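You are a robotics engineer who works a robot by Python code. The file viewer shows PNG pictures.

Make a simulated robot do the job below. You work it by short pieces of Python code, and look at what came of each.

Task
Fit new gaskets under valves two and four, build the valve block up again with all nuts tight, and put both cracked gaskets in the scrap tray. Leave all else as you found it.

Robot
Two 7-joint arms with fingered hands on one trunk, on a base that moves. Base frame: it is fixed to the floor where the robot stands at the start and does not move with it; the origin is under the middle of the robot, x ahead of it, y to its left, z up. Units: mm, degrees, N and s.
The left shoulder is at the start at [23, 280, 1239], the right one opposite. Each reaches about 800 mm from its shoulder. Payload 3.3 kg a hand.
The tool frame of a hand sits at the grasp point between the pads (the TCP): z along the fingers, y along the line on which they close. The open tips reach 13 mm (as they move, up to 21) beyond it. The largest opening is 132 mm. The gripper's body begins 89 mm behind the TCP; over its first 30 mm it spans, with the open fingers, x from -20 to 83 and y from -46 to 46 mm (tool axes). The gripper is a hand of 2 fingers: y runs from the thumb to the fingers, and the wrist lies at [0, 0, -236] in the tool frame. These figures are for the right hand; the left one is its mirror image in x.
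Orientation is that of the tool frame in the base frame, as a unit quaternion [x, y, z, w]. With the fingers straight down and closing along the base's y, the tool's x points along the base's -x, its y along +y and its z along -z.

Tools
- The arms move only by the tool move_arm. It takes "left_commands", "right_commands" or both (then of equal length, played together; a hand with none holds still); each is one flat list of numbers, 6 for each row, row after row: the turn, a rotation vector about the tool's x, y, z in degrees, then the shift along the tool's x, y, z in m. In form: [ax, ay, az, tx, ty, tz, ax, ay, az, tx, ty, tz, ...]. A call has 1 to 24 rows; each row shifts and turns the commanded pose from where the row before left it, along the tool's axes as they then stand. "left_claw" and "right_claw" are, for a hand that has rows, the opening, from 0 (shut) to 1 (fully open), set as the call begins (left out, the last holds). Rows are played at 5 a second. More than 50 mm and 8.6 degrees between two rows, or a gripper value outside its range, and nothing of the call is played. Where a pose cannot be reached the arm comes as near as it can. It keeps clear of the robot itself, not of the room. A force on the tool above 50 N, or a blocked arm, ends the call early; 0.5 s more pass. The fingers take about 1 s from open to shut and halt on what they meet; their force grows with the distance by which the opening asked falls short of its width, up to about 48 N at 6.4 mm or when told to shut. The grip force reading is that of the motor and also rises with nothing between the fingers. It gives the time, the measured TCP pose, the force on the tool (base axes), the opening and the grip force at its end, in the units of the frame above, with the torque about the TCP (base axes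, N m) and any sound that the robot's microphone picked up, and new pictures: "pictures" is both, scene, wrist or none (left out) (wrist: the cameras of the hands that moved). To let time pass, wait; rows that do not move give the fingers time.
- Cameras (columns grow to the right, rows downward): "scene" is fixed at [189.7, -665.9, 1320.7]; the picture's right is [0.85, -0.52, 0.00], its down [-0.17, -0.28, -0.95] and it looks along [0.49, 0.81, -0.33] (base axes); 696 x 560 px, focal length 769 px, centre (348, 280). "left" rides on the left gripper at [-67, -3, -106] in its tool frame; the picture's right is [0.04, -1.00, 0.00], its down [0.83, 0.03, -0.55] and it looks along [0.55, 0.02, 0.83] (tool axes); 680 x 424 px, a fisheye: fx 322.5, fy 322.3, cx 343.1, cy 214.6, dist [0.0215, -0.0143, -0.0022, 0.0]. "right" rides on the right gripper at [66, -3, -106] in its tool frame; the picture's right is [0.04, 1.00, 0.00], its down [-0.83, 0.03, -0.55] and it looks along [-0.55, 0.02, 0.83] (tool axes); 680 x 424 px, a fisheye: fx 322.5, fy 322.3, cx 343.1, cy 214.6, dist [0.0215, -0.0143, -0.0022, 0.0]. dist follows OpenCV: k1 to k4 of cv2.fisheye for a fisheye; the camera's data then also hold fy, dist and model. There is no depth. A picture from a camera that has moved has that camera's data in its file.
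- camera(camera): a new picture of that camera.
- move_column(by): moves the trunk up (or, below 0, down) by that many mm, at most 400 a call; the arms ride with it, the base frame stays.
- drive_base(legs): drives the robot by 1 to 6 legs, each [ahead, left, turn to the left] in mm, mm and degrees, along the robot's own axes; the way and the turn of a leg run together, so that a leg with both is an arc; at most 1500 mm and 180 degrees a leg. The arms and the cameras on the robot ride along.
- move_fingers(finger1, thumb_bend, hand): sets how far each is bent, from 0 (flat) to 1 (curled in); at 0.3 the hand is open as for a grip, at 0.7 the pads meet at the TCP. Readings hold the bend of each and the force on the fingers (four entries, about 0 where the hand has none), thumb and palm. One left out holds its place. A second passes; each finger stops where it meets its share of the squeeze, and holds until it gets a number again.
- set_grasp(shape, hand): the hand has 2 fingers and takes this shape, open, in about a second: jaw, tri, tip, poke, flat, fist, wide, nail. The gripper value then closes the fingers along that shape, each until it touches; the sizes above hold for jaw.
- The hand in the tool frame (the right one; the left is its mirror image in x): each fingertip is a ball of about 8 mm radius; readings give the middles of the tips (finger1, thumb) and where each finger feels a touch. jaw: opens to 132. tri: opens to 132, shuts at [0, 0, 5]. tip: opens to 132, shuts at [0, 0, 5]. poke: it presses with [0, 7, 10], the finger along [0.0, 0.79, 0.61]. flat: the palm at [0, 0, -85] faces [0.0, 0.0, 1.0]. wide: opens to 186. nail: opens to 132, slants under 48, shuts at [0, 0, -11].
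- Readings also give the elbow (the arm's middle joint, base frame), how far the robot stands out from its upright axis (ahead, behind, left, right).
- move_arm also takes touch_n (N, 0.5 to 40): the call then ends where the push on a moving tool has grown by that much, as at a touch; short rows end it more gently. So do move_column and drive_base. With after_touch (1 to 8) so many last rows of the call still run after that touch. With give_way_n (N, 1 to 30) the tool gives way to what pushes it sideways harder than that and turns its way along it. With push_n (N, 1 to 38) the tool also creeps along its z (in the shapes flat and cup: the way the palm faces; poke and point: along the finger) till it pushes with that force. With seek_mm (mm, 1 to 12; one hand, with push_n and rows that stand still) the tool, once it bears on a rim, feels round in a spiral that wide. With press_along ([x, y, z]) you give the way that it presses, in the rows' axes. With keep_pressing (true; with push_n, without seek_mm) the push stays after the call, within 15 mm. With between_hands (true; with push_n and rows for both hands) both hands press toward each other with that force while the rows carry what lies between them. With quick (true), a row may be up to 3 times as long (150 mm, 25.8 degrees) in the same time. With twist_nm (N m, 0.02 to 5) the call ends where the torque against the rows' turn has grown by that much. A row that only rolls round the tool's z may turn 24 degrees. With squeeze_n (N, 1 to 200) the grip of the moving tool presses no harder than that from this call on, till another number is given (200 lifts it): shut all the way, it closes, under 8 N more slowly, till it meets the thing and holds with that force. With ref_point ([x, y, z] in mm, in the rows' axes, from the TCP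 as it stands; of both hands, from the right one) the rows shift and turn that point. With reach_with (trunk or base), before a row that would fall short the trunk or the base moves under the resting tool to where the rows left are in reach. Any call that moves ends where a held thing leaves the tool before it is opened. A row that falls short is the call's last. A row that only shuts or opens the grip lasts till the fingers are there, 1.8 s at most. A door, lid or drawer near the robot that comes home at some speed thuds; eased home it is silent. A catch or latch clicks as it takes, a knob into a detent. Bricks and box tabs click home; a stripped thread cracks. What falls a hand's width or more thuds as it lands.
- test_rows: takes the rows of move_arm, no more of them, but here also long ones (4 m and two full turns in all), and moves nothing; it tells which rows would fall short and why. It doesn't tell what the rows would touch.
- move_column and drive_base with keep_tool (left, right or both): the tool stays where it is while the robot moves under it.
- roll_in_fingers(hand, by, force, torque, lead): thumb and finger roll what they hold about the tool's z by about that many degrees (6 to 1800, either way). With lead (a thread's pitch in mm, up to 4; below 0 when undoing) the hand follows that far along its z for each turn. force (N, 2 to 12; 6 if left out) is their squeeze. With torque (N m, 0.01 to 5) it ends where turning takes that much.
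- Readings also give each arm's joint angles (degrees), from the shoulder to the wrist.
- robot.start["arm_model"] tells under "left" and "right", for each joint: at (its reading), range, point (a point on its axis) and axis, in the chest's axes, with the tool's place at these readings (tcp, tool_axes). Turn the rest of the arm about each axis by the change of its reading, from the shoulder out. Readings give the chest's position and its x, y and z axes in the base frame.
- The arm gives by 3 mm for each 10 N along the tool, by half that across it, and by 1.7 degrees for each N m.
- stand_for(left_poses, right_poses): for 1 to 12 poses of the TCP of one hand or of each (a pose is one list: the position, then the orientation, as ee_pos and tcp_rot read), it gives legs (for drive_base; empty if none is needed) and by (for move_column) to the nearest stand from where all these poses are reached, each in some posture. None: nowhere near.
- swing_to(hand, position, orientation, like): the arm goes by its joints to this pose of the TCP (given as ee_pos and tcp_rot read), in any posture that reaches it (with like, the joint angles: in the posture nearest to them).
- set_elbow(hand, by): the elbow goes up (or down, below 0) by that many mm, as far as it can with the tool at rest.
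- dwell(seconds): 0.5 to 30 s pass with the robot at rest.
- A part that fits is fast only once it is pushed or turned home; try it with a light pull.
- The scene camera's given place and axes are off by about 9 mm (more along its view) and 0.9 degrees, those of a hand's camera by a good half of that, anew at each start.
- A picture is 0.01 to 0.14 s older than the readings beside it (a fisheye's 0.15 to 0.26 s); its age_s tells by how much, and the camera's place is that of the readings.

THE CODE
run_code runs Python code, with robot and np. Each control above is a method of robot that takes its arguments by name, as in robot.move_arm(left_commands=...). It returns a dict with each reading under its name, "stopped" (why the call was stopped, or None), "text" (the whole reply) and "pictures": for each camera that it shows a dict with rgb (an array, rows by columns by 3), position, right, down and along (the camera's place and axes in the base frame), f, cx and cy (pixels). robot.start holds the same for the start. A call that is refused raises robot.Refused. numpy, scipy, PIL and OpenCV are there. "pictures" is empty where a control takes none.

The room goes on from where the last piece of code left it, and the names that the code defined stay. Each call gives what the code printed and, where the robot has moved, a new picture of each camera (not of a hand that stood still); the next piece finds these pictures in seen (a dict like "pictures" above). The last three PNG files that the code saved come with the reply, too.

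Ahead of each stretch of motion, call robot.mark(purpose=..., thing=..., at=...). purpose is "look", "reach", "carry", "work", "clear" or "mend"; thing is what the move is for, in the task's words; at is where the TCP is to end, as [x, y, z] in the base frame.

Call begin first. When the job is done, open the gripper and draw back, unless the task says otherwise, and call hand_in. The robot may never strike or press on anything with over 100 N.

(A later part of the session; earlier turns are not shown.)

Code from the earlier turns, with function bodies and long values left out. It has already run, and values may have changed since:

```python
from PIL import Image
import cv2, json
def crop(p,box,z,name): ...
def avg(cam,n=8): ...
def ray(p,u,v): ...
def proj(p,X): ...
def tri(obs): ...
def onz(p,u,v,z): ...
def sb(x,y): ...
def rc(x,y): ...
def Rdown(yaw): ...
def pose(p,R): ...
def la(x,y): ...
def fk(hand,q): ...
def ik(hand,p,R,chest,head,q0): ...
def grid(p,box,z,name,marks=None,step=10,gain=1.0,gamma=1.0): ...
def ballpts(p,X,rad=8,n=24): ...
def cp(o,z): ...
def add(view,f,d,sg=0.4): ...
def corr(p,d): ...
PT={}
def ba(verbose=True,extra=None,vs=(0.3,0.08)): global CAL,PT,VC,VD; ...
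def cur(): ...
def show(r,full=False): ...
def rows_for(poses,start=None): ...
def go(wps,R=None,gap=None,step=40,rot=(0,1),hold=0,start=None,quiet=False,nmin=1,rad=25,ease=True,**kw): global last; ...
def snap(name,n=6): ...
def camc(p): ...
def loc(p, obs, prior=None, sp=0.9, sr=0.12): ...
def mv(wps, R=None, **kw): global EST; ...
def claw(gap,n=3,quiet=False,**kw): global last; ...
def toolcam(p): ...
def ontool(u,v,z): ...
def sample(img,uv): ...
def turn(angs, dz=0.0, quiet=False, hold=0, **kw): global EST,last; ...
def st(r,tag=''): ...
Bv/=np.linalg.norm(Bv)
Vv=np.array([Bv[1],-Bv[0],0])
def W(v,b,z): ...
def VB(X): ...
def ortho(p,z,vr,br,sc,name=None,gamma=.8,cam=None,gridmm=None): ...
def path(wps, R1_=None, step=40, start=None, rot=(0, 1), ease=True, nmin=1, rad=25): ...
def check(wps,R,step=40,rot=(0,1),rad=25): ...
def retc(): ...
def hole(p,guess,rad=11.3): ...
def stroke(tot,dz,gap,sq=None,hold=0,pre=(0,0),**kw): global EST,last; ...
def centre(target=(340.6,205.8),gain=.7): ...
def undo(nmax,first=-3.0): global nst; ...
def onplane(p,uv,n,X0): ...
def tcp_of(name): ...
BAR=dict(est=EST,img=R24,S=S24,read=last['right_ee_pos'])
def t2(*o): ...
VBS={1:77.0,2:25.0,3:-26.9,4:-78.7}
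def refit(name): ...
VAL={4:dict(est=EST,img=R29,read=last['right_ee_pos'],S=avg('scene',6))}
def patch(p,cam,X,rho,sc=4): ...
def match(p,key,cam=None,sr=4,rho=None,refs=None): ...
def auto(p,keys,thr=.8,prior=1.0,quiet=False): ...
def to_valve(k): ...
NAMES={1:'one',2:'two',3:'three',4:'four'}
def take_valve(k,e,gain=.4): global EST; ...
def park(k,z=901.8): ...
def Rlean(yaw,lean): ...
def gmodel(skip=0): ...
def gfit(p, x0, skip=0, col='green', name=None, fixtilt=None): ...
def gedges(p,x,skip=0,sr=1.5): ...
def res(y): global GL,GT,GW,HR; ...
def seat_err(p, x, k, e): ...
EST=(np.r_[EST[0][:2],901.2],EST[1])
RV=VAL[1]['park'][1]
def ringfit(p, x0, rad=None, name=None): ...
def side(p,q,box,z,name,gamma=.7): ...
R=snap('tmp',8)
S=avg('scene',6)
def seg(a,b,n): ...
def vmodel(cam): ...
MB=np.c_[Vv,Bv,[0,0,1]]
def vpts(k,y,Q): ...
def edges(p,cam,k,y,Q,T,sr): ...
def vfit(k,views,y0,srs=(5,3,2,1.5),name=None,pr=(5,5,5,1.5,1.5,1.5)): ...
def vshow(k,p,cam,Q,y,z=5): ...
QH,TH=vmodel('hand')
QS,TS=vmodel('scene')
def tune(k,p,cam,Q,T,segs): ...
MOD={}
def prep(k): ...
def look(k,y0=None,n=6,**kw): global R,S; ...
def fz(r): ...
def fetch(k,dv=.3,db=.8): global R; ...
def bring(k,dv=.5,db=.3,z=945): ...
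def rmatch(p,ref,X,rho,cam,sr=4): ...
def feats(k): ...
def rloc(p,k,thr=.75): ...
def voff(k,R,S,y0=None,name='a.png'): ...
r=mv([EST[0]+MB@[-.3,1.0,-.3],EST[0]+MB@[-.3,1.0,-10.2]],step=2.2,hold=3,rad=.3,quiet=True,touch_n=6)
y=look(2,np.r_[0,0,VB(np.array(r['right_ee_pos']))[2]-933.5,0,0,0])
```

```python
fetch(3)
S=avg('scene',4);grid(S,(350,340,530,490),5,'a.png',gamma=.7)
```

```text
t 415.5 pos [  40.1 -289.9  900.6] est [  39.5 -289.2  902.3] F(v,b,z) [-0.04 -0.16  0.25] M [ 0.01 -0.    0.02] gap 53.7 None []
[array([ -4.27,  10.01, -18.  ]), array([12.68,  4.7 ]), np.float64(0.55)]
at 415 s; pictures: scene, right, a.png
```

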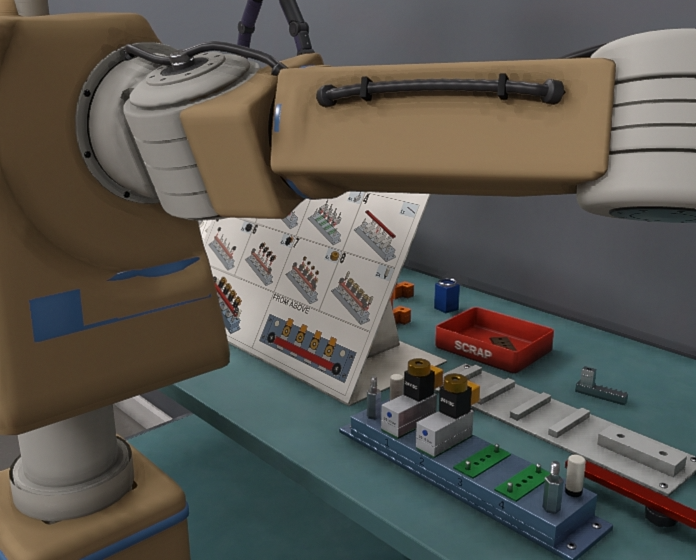

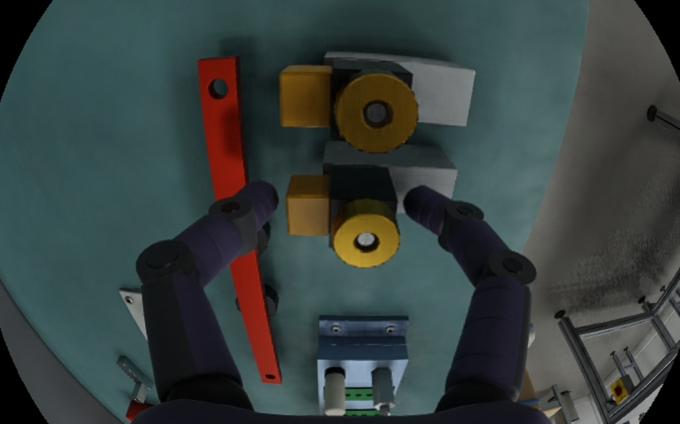

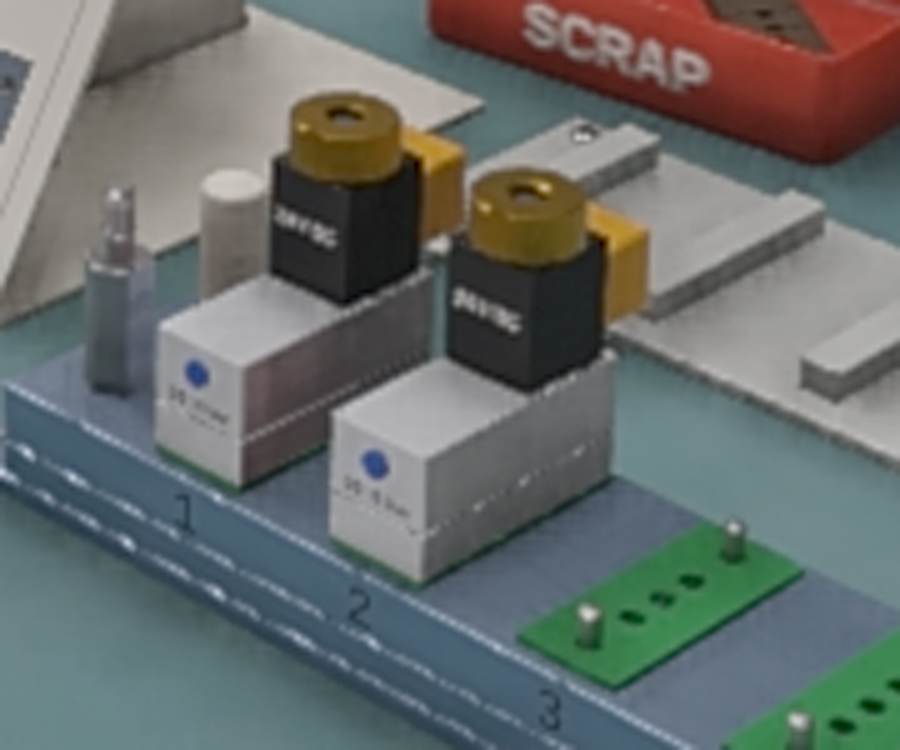

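```python
prep(3)
def bring(k,dv=-.6,db=0,z=943.5,pre=None):
    if pre is None: r=claw(0,n=3,squeeze_n=25,quiet=True)
    else:
        r=mv([EST[0]+MB@pre],step=3,quiet=True);r=claw(0,n=3,squeeze_n=25,quiet=True)
    fz(r)
    assert 37<r['right_finger_gap']<42
    robot.mark(purpose="carry",thing="valve "+NAMES[k],at=list(map(float,W(39.2,VBS[k],933))))
    p=EST[0].copy();g=W(39.2+dv,VBS[k]+db,z)
    r=mv([np.r_[p[:2],1002],np.r_[g[:2],1002],g],step=42,hold=3,rad=20,quiet=True);fz(r)
bring(3,pre=[0,1.0,.8],z=944.5)
print([np.round(a,2) for a in ringfit(avg('right',3),[0,9.4,-18],rad=[12.4,4.5])])
y=look(3)
```

```text
offset from reading [-0.53 -0.26  0.47  0.1  -0.04 -0.04] res [ 0.5  0.4  0.2 -0.1  0.1 -0.9 -1.   0. ]
fit [ 38.6 -27.6 935.3] est [  39.5 -289.2  902.3]
t 418.1 pos [  41.7 -288.9  901. ] est [  39.5 -288.2  903.1] F(v,b,z) [-0.13  0.01 -0.18] M [-0.03 -0.03  0.  ] gap 37.8 None []
t 421.1 pos [ 38.9 -26.9 943.6] est [ 38.6 -26.9 944.5] F(v,b,z) [ 0.08  0.37 -2.5 ] M [-0.   -0.02 -0.01] gap 37.5 None []
[array([ -2.56,  11.78, -18.  ]), array([12.68,  4.58]), np.float64(0.99)]
   studL [383.7 361.8] 0.97 [ 0.5 -0.1];   df [432.8  70.8] 0.96 [ 0.6 -1.1];   dr [341.8  63.8] 0.97 [ 0.7 -1.1];   h1 [119.8  57.2] 1.0 [ 1.  -0.8];
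offset from reading [-0.96  0.92 -0.44  0.02 -0.03  0.03] res [ 0.2 -0.3 -0.1  0.3  0.1  0.3 -0.3 -0.5]
fit [ 38.1 -25.8 943.2] est [ 38.6 -26.9 944.5]
hand  [-1.87  0.59 12.06 -0.39 -0.38  0.43] [0.06 0.06 0.14 0.1  0.06 0.12] 0.52
scene [-0.82  0.29 12.14 -0.25 -1.22 -0.17] [1.11 0.8  0.86 0.43 0.26 0.18] 0.25
both  [-1.67  0.37 12.35 -0.33 -0.51  0.41] [0.07 0.05 0.07 0.08 0.07 0.1 ] 0.64
holes minus dowel tips [[-1.67, 0.2, 3.94], [-1.67, 0.54, 4.37]]
at 421 s; pictures: scene, right, a.png
```

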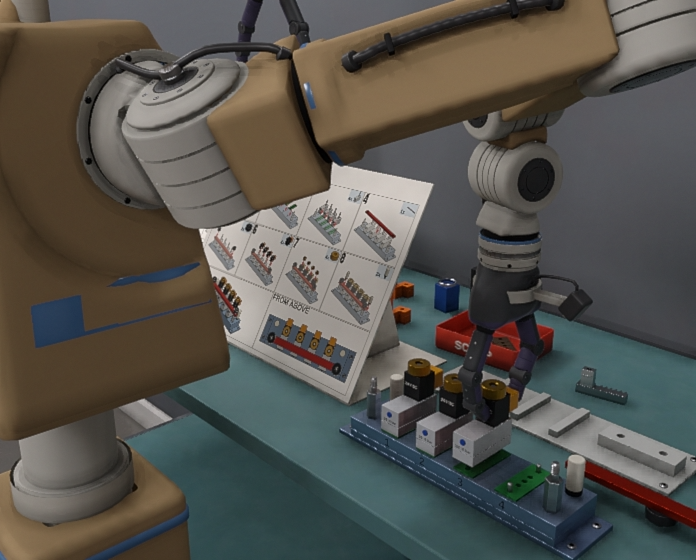

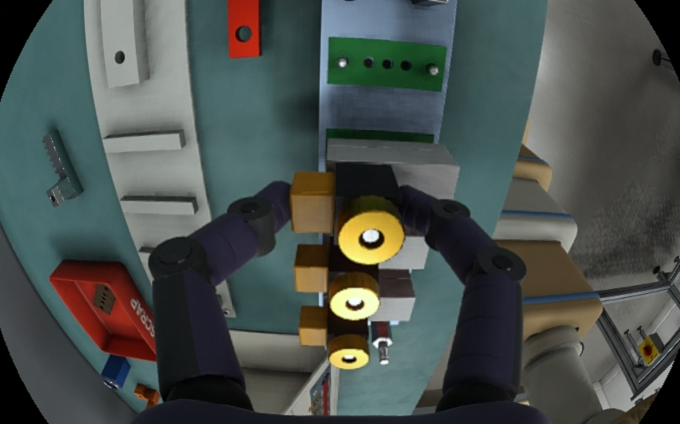

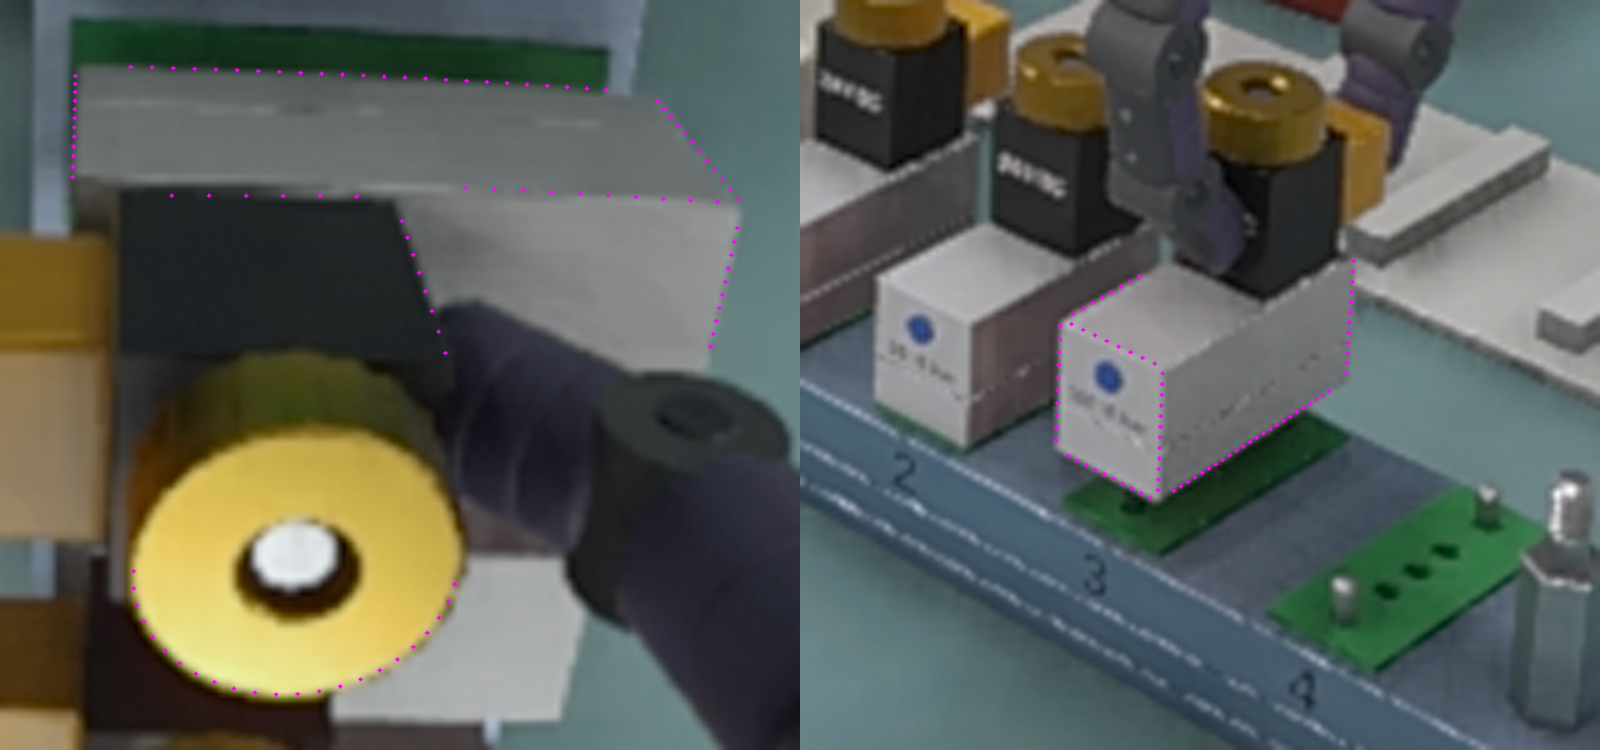

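```python
r=mv([EST[0]+MB@[1.3,-.2,-2.8]],step=1.7,hold=3,quiet=True);fz(r)
y=look(3,y+[1.4,-.2,-3,0,0,0])
```

```text
t 422.1 pos [ 41.1 -27.8 942.8] est [ 39.9 -27.1 941.7] F(v,b,z) [ 0.35  0.13 -2.16] M [ 0.01 -0.03  0.  ] gap 37.5 None []
   studL [387.4 365.2] 0.98 [0.1 0.4];   df [438.6  73.6] 0.95 [0.2 0.1];   dr [346.7  66.3] 0.97 [0.2 0.3];   pl3 [166.4 307.9] 0.41 [1.4 1.4];   h1 [120.3  58.7] 1.0 [0.5 0.4];
offset from reading [-0.14 -0.28 -0.22 -0.01 -0.    0.05] res [ 0.2  0.1 -0.2  0.3 -0.1 -0.1  0.1 -0.4]
fit [ 40.9 -28.1 942.6] est [ 39.9 -27.1 941.7]
hand  [ 0.73 -0.21  9.28 -0.41 -0.45  0.28] [0.06 0.06 0.14 0.1  0.06 0.12] 0.51
scene [ 0.47 -0.79  9.84 -0.16 -0.61  0.17] [1.01 0.73 0.79 0.39 0.23 0.17] 0.28
both  [ 0.81 -0.32  9.45 -0.36 -0.49  0.3 ] [0.05 0.04 0.06 0.07 0.06 0.09] 0.36
holes minus dowel tips [[0.81, -0.45, 1.05], [0.81, -0.2, 1.46]]
at 422 s; pictures: scene, a.png
```

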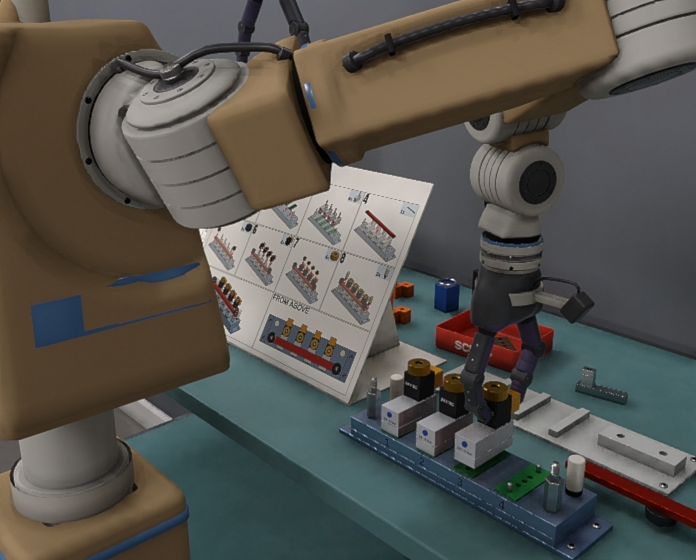

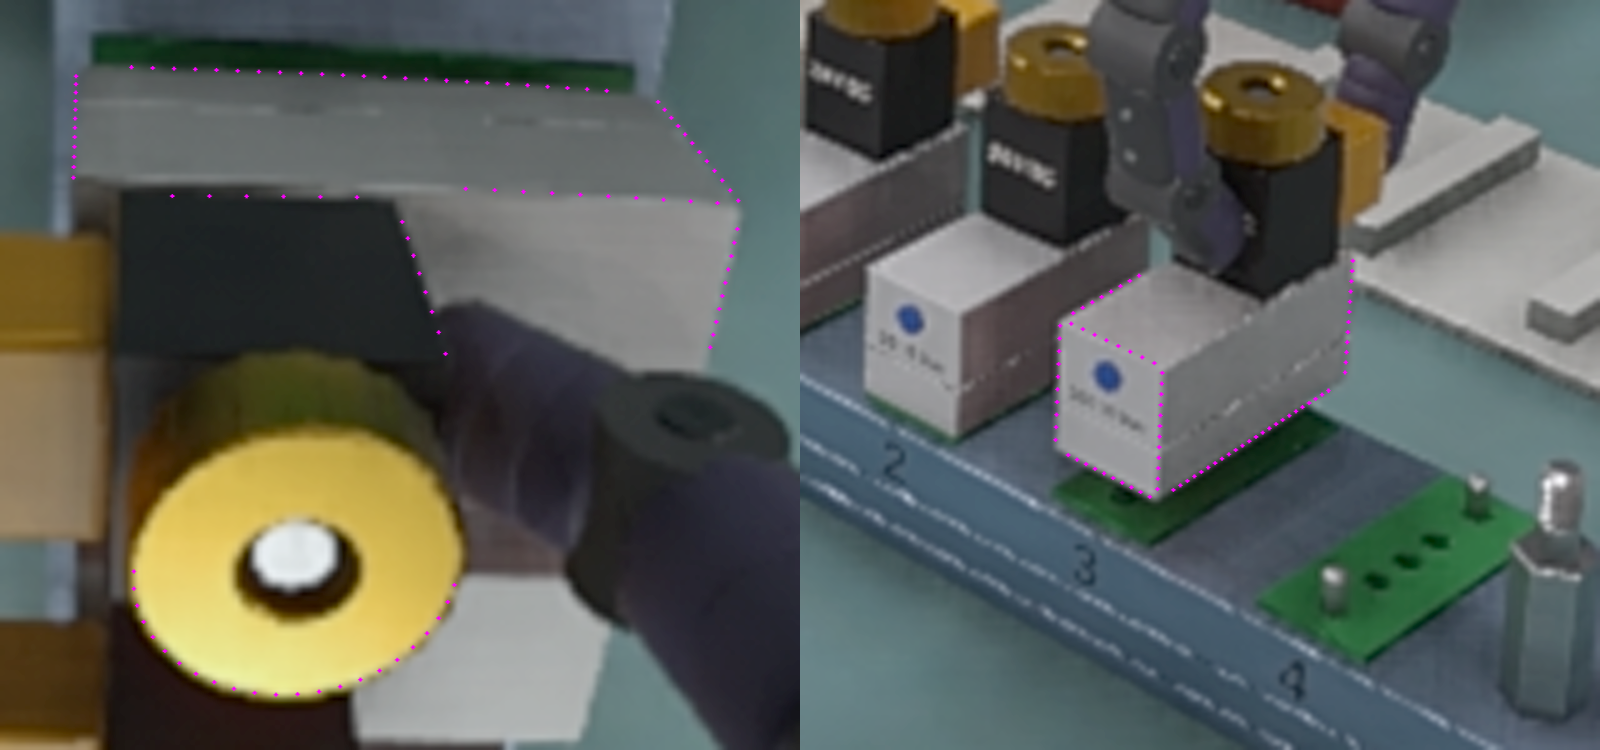

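```python
r=mv([EST[0]+MB@[-.4,.2,-.8],EST[0]+MB@[-.4,.2,-10.4]],step=2.2,hold=3,rad=.3,quiet=True,touch_n=6);fz(r)
y=look(3,np.r_[0,0,VB(np.array(r['right_ee_pos']))[2]-933,0,0,0])
```

```text
t 424.3 pos [ 40.3 -27.1 932.1] est [ 39.5 -26.9 931.3] F(v,b,z) [ 1.29 -0.49  0.66] M [-0.01  0.03 -0.02] gap 37.4 None []
   studL [387.4 376.4] 0.98 [-0.8  1. ];   df [442.9  76.2] 0.95 [-0.6 -0.4];   dr [345.7  68.2] 0.97 [-0.4 -0.3];   pl3 [161.7 315.4] 0.48 [2.5 3.4];   h1 [110.4  60.7] 1.0 [ 0.2 -0.2];
offset from reading [ 0.3   0.51 -0.7   0.01 -0.02  0.04] res [ 0.  -0.1  0.   0.2 -0.1  0.1  0.  -0.3]
fit [ 40.7 -26.6 931.4] est [ 39.5 -26.9 931.3]
hand  [-0.03 -0.11  0.38  0.08  0.05  0.22] [0.07 0.06 0.16 0.11 0.07 0.12] 0.65
scene [ 0.32  0.08 -0.32  0.    0.17  0.26] [0.98 0.7  0.77 0.39 0.2  0.16] 0.29
both  [-0.06 -0.15  0.11 -0.15  0.02  0.31] [0.05 0.05 0.06 0.08 0.06 0.09] 0.38
holes minus dowel tips [[-0.06, -0.28, -8.09], [-0.06, -0.02, -8.1]]
at 424 s; pictures: scene, right, a.png
```

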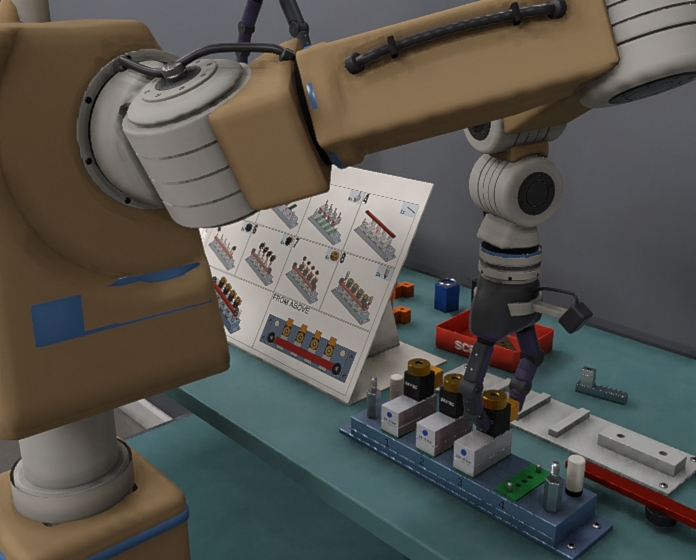

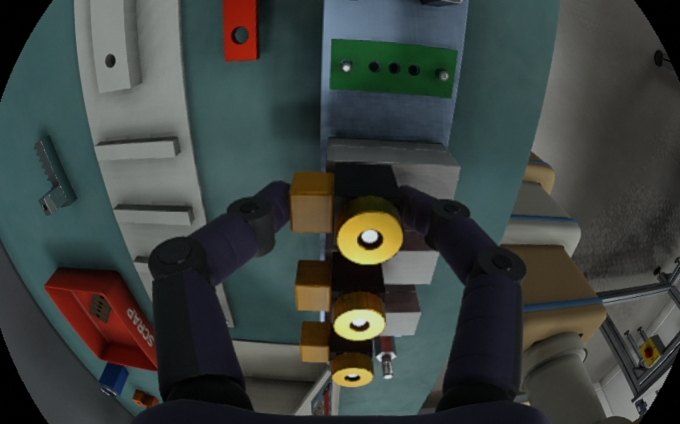

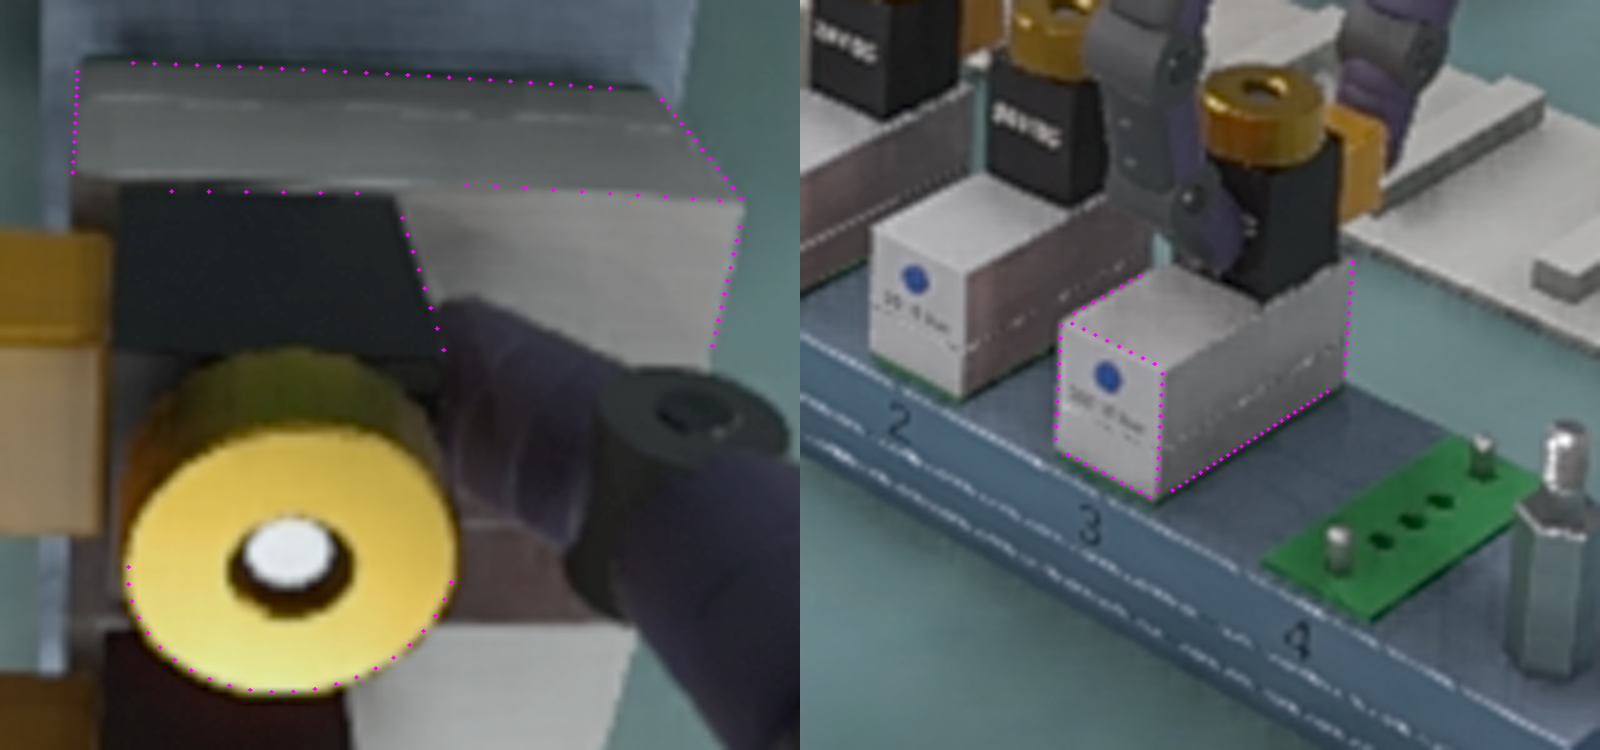

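```python
prep(4)
fetch(4,db=0)
```

```text
offset from reading [-0.6   0.17 -0.51  0.13 -0.08  0.1 ] res [ 0.8 -0.8 -0.2  1.3 -0.1  0.2 -0.5  0.8  1.1 -2.  -0.5  0.6 -0.4 -0.5 -0.3 -0.7]
fit [ 38.5 -77.8 936.1] est [ 39.5 -26.9 931.3]
t 428.7 pos [  41.1 -336.6  902. ] est [  39.5 -335.   902.3] F(v,b,z) [ 0.07  0.1  -0.66] M [ 0.    0.01 -0.01] gap 53.9 None []
[array([ -0.62,  10.65, -18.  ]), array([12.29,  4.51]), np.float64(0.67)]
at 429 s; pictures: scene, right
```

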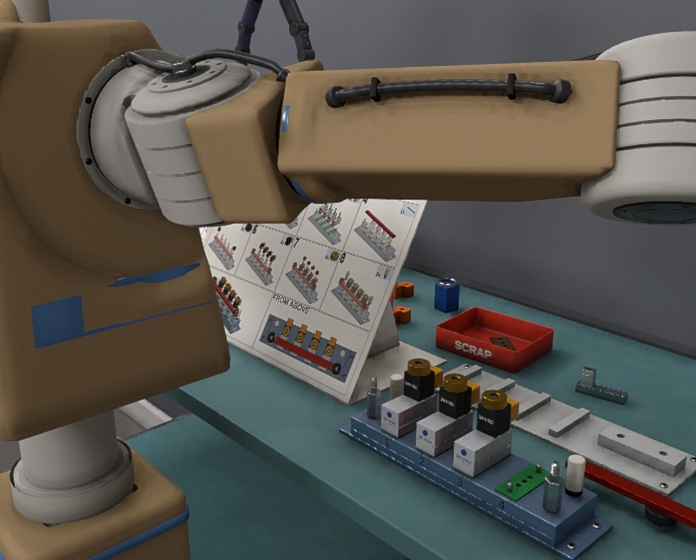

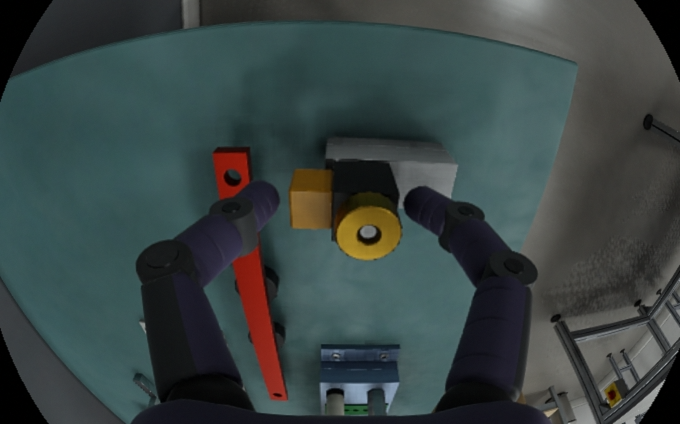

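```python
bring(4,dv=0,db=0,z=944.5)
print([np.round(a,2) for a in ringfit(avg('right',3),[0,9.4,-18],rad=[12.4,4.5])])
y=look(4,np.r_[0,0,12.5,0,0,0])
```

```text
t 430.7 pos [  41.3 -336.6  901.6] est [  39.5 -335.   902.3] F(v,b,z) [-0.03  0.04  0.05] M [ 0.03  0.01 -0.02] gap 39.2 None []
t 434.2 pos [ 39.4 -77.7 943.7] est [ 39.2 -78.7 944.5] F(v,b,z) [ 0.16 -0.18 -2.39] M [ 0.01 -0.02  0.  ] gap 39.2 None []
[array([ -1.69,  11.94, -18.  ]), array([12.47,  4.58]), np.float64(0.69)]
   studL [377.2 390.4] 0.94 [ 0.3 -2.4];   h1 [132.  128.4] 1.0 [-0.5 -1. ];   pl [172.3  18.3] 0.98 [-0.2 -0.7];   studR [439.8 103.7] 0.75 [ 0.2 -1.4];   silR [347.7  91.2] 0.98 [ 0.2 -1.2];   scrR1 [420.9  34. ] 0.96 [ 0.5 -1.1];   scrR2 [347.8  27.8] 0.96 [ 0.3 -1. ];   h2 [120.4  58.2] 1.0 [-0.5 -0.8];   pl2 [91.9 38.1] 0.98 [-0.6 -0.5];
offset from reading [-0.49  0.93  0.88  0.02 -0.05  0.05] res [ 0.3 -0.2 -0.1 -0.1 -0.  -0.  -0.2  0.3  0.   0.3  0.3  0.1 -0.2 -0.1 -0.1 -0.4]
fit [ 39.1 -76.7 944.6] est [ 39.2 -78.7 944.5]
hand  [-0.27  1.57 11.91  0.65 -1.43 -0.69] [0.08 0.08 0.17 0.12 0.08 0.16] 0.7
scene [-1.68 -0.3  11.43 -0.41 -2.26 -0.43] [1.1  0.68 0.84 0.36 0.31 0.16] 0.33
both  [-0.55  0.53 10.39 -1.47 -1.48  0.13] [0.07 0.08 0.08 0.11 0.09 0.13] 0.66
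holes minus dowel tips [[-0.54, 0.47, 1.58], [-0.56, 0.6, 2.8]]
at 434 s; pictures: scene, right, a.png
```

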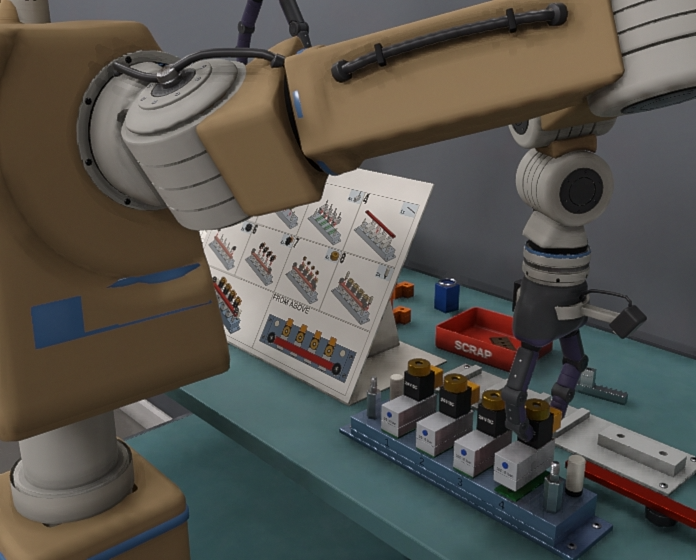

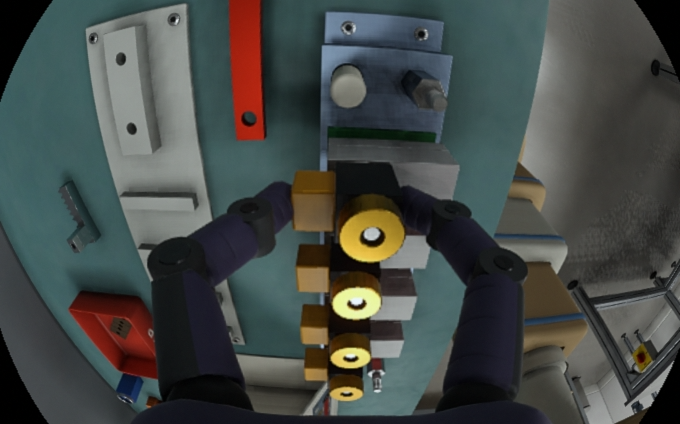

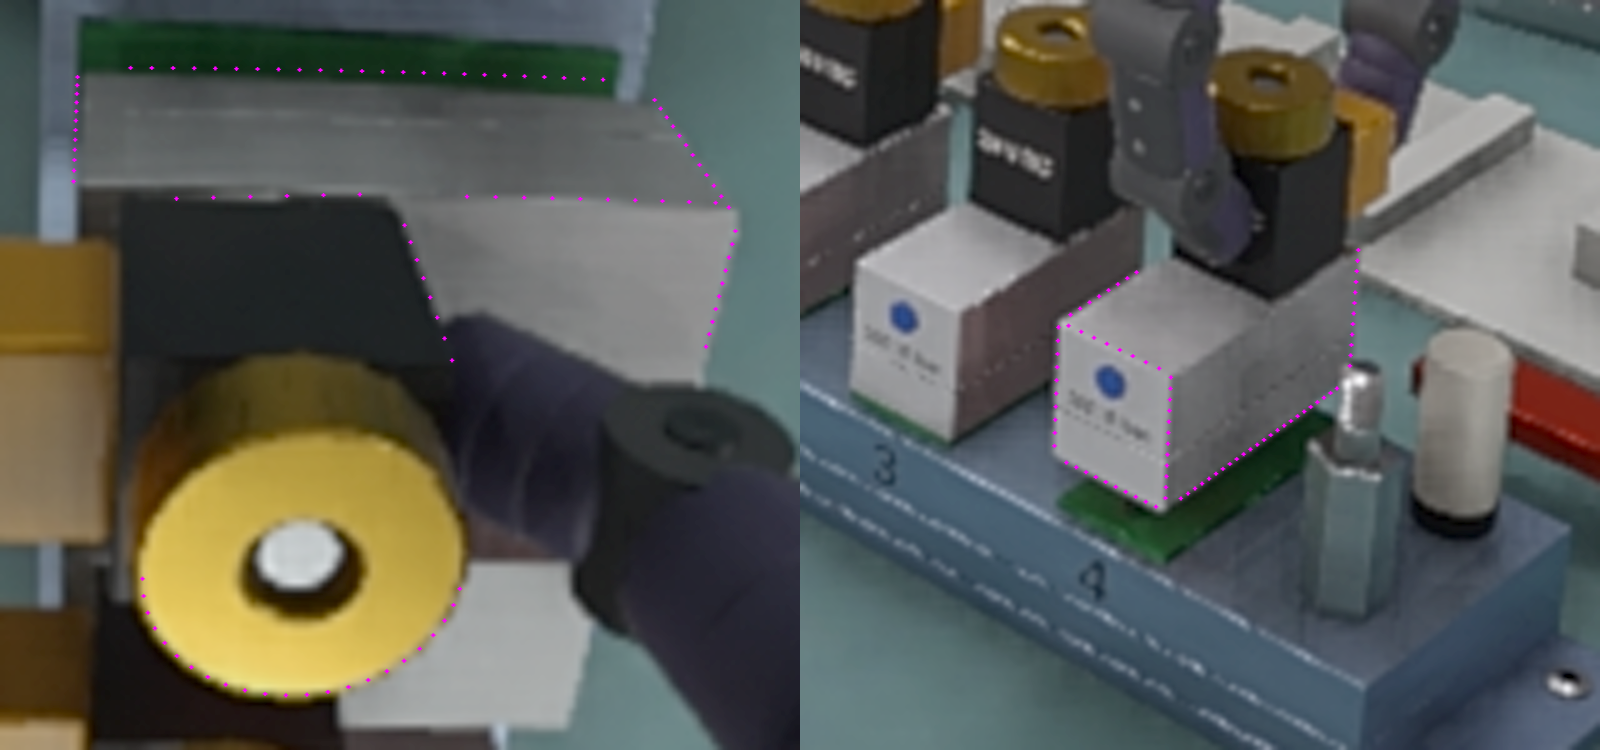

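```python
MOD[4]['QH0']=MOD[4]['QH'];MOD[4]['QH']=MOD[3]['QH']
ref=VAL[4]['img']
print('ref',[np.round(a,2) for a in vfit(4,[(ref,ref['cam'],MOD[4]['QH'],TH,1),(VAL[4]['S'],VC['S'],MOD[4]['QS'],TS,.8)],np.zeros(6),srs=(3,2,1.5))])
y=voff(4,R,S,np.r_[-1,1.2,11.5,0,-1,0])
```

```text
ref [array([-0.02, -0.06, -0.08, -0.01,  0.15, -0.12]), array([0.06, 0.05, 0.06, 0.08, 0.06, 0.09]), np.float64(0.42)]
   studL [377.2 390.4] 0.94 [ 0.3 -2.4];   h1 [132.  128.4] 1.0 [-0.5 -1. ];   pl [172.3  18.3] 0.98 [-0.2 -0.7];   studR [439.8 103.7] 0.75 [ 0.2 -1.4];   silR [347.7  91.2] 0.98 [ 0.2 -1.2];   scrR1 [420.9  34. ] 0.96 [ 0.5 -1.1];   scrR2 [347.8  27.8] 0.96 [ 0.3 -1. ];   h2 [120.4  58.2] 1.0 [-0.5 -0.8];   pl2 [91.9 38.1] 0.98 [-0.6 -0.5];
offset from reading [-0.49  0.93  0.88  0.02 -0.05  0.05] res [ 0.3 -0.2 -0.1 -0.1 -0.  -0.  -0.2  0.3  0.   0.3  0.3  0.1 -0.2 -0.1 -0.1 -0.4]
fit [ 39.1 -76.7 944.6] est [ 39.2 -78.7 944.5]
hand  [-0.49  1.16 11.56  0.19 -1.11 -0.1 ] [0.07 0.06 0.15 0.1  0.07 0.11] 0.61
scene [-1.53 -0.22 11.3  -0.47 -2.23 -0.42] [1.01 0.63 0.78 0.36 0.32 0.16] 0.34
both  [-0.59  1.08 10.42 -0.71 -1.26  0.25] [0.07 0.07 0.1  0.12 0.1  0.12] 1.09
holes minus dowel tips [[-0.58, 0.97, 1.7], [-0.6, 1.18, 2.74]]
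at 434 s; pictures: a.png
```

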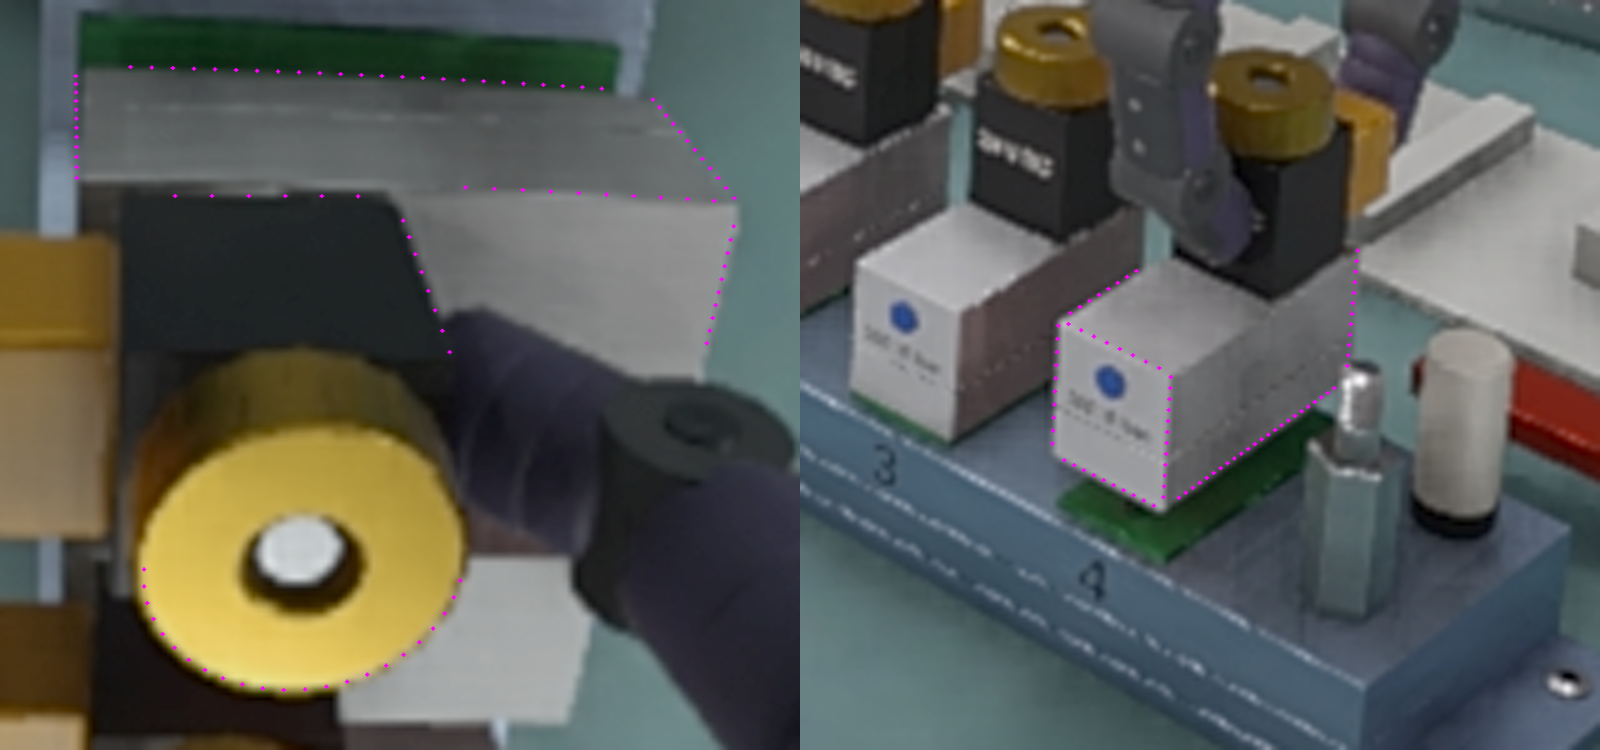

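```python
r=mv([EST[0]+MB@[.3,-.4,-1.4]],step=1.7,hold=3,quiet=True);fz(r)
y=look(4,y+[.4,-1,-1.3,0,0,0])
```

```text
t 435.1 pos [ 40.1 -80.  942.4] est [ 39.5 -79.1 943.1] F(v,b,z) [ 0.01 -0.06 -2.32] M [ 0.   -0.05  0.  ] gap 39.2 None []
   studL [378.2 393.6] 0.95 [-0.3  0.6];   h1 [131.2 130.9] 1.0 [ 0.8 -0. ];   pl [171.8  19.5] 0.99 [ 0.9 -0.4];   studR [443.4 108. ] 0.86 [-0.2 -0.4];   silR [350.3  94.4] 0.97 [ 0.2 -0.5];   scrR1 [423.5  36. ] 0.96 [ 0.1 -0.8];   scrR2 [349.9  29.5] 0.92 [ 0.3 -0.7];   h2 [119.3  59.9] 1.0 [ 1.  -0.2];   pl2 [90.6 39.3] 0.97 [ 1.2 -0.2];
offset from reading [-0.29  0.48 -0.89 -0.03 -0.03  0.1 ] res [ 0.5  0.2 -0.2 -0.2  0.2 -0.2 -0.6 -0.3  0.2  0.6  0.   0.4 -0.1  0.2 -0.1 -0.4 -0.  -0.5]
fit [ 39.9 -79.5 941.5] est [ 39.5 -79.1 943.1]
hand  [ 0.59  0.26  8.8   0.06 -0.93 -0.06] [0.06 0.06 0.14 0.1  0.07 0.11] 0.53
scene [-1.46 -0.71  9.95 -0.24 -1.57 -0.23] [1.07 0.67 0.84 0.38 0.27 0.16] 0.34
both  [ 0.45  0.48  8.27 -0.16 -0.9  -0.18] [0.07 0.05 0.07 0.08 0.08 0.09] 0.62
holes minus dowel tips [[0.45, 0.55, -0.3], [0.44, 0.4, 0.44]]
at 435 s; pictures: scene, a.png
```

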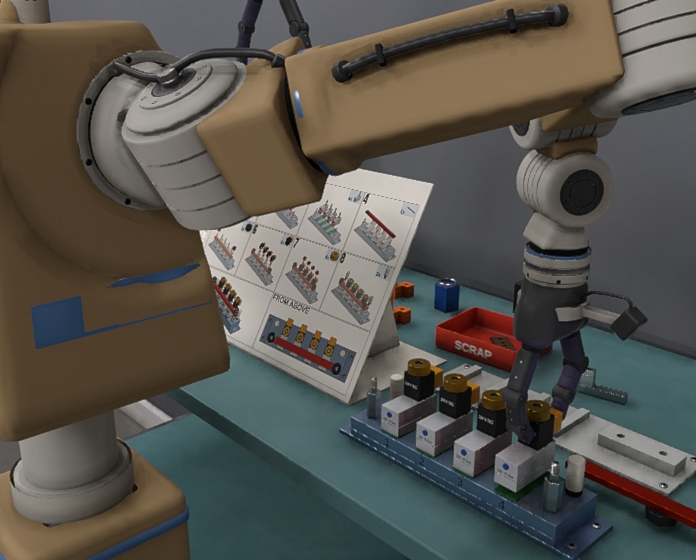

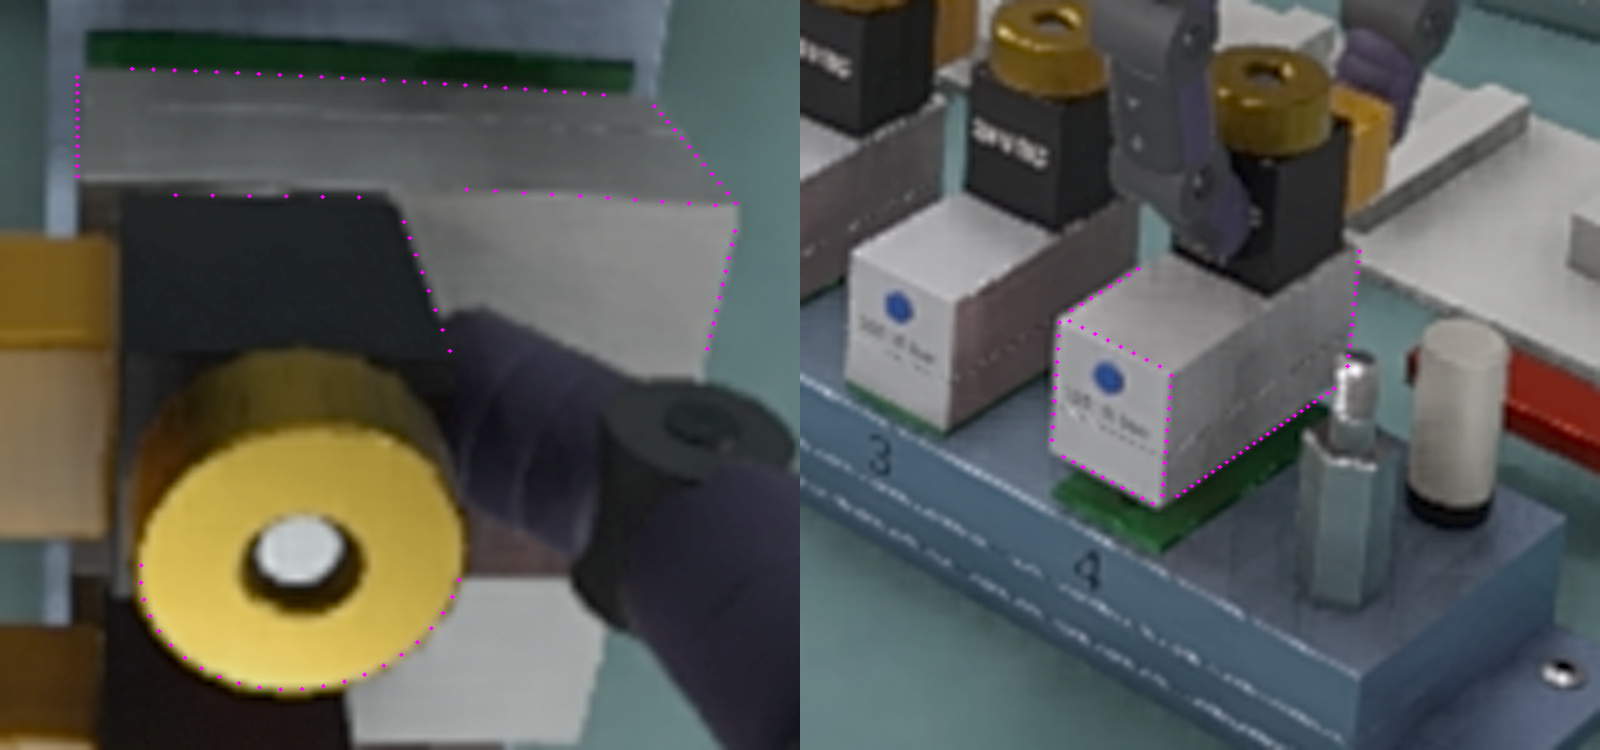

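```python
r=mv([EST[0]+MB@[-.2,-.1,-10.]],step=2.2,hold=3,quiet=True,touch_n=6);fz(r)
y=look(4,np.r_[0,0,max(0,VB(np.array(r['right_ee_pos']))[2]-933.5),0,0,0])
```

```text
t 437.1 pos [ 39.9 -78.8 934.8] est [ 39.3 -79.2 933.1] F(v,b,z) [ 0.98 -0.24  0.82] M [-0.01  0.02 -0.02] gap 39.2 None []
   studL [379.5 402.5] 0.97 [ 0.3 -2.8];   h1 [124.5 135.9] 1.0 [-0.5 -1.5];   pl [165.3  20.2] 0.98 [-0.2 -1.2];   studR [450.4 113.5] 0.8 [ 0.5 -1.9];   silR [351.6  99.3] 0.97 [ 0.3 -1.7];   scrR1 [427.4  36.9] 0.97 [ 0.5 -1.4];   scrR2 [350.5  30. ] 0.94 [ 0.3 -1.3];   h2 [111.6  62.6] 1.0 [-0.5 -1.2];   pl2 [83.  41.3] 0.99 [-0.7 -1.1];
offset from reading [-0.52  1.54  0.91  0.07 -0.02  0.06] res [ 0.5 -0.1 -0.1 -0.2  0.1  0.  -0.5  0.8  0.1  0.  -0.  -0.1  0.2 -0.4 -0.1 -0.2 -0.2 -0.2]
fit [ 39.7 -77.2 935.7] est [ 39.3 -79.2 933.1]
hand  [-0.02 -0.95 -0.95 -2.47  0.04 -0.5 ] [0.09 0.08 0.2  0.14 0.08 0.14] 0.75
scene [-1.03 -0.67  1.28 -0.41 -0.5  -0.24] [1.05 0.67 0.85 0.37 0.25 0.17] 0.33
both  [ 0.13  0.29 -0.01 -0.3   0.05 -0.12] [0.06 0.05 0.06 0.08 0.07 0.09] 0.49
holes minus dowel tips [[0.13, 0.34, -8.19], [0.13, 0.24, -8.23]]
at 437 s; pictures: scene, right, a.png
```

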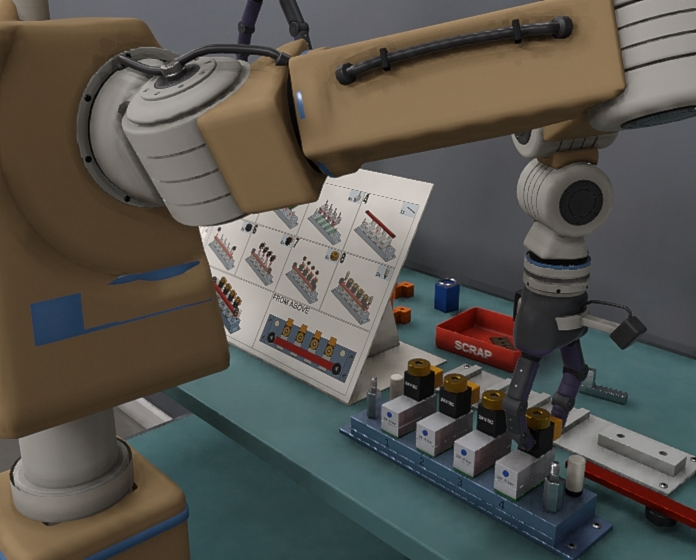

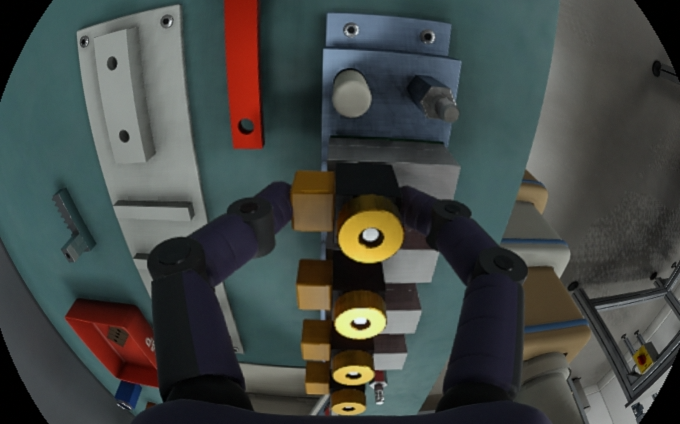

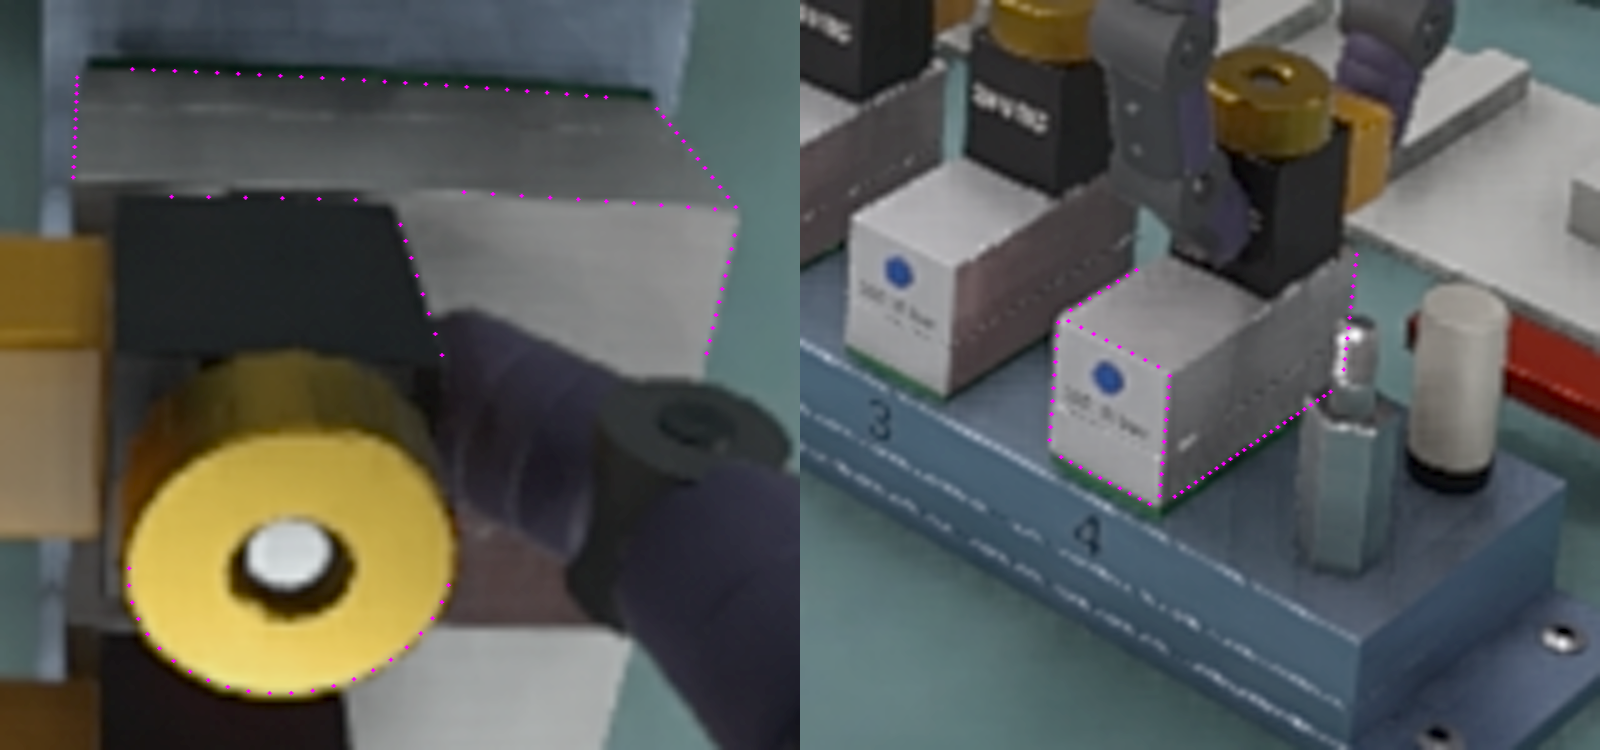

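```python
print({a:type(b).__name__ for a,b in BAR.items()})
print(VB(BAR['est'][0]),VB(BAR['park'][0]),VB(np.array(BAR['read'])),(BAR['est'][1]*RV.inv()).as_rotvec(degrees=True),(BAR['park'][1]*RV.inv()).as_rotvec(degrees=True))
Image.fromarray(np.hstack([grid(BAR['img'],(150,0,530,424),2,None,gamma=.7),grid(BAR['park_img'],(150,0,530,424),2,None,gamma=.7)])).save('a.png')
grid(BAR['S'],(340,330,620,540),4,'b.png',gamma=.7)
```

```text
{'est': 'tuple', 'img': 'dict', 'S': 'dict', 'read': 'list', 'park': 'tuple', 'park_img': 'dict', 'park_read': 'list'}
[ -0.   -0.6 921. ] [  95.5 -214.5  874.7] [ -0.37026384  -0.94134229 919.7       ] [0. 0. 0.] [0. 0. 0.]
at 437 s; pictures: a.png, b.png
```

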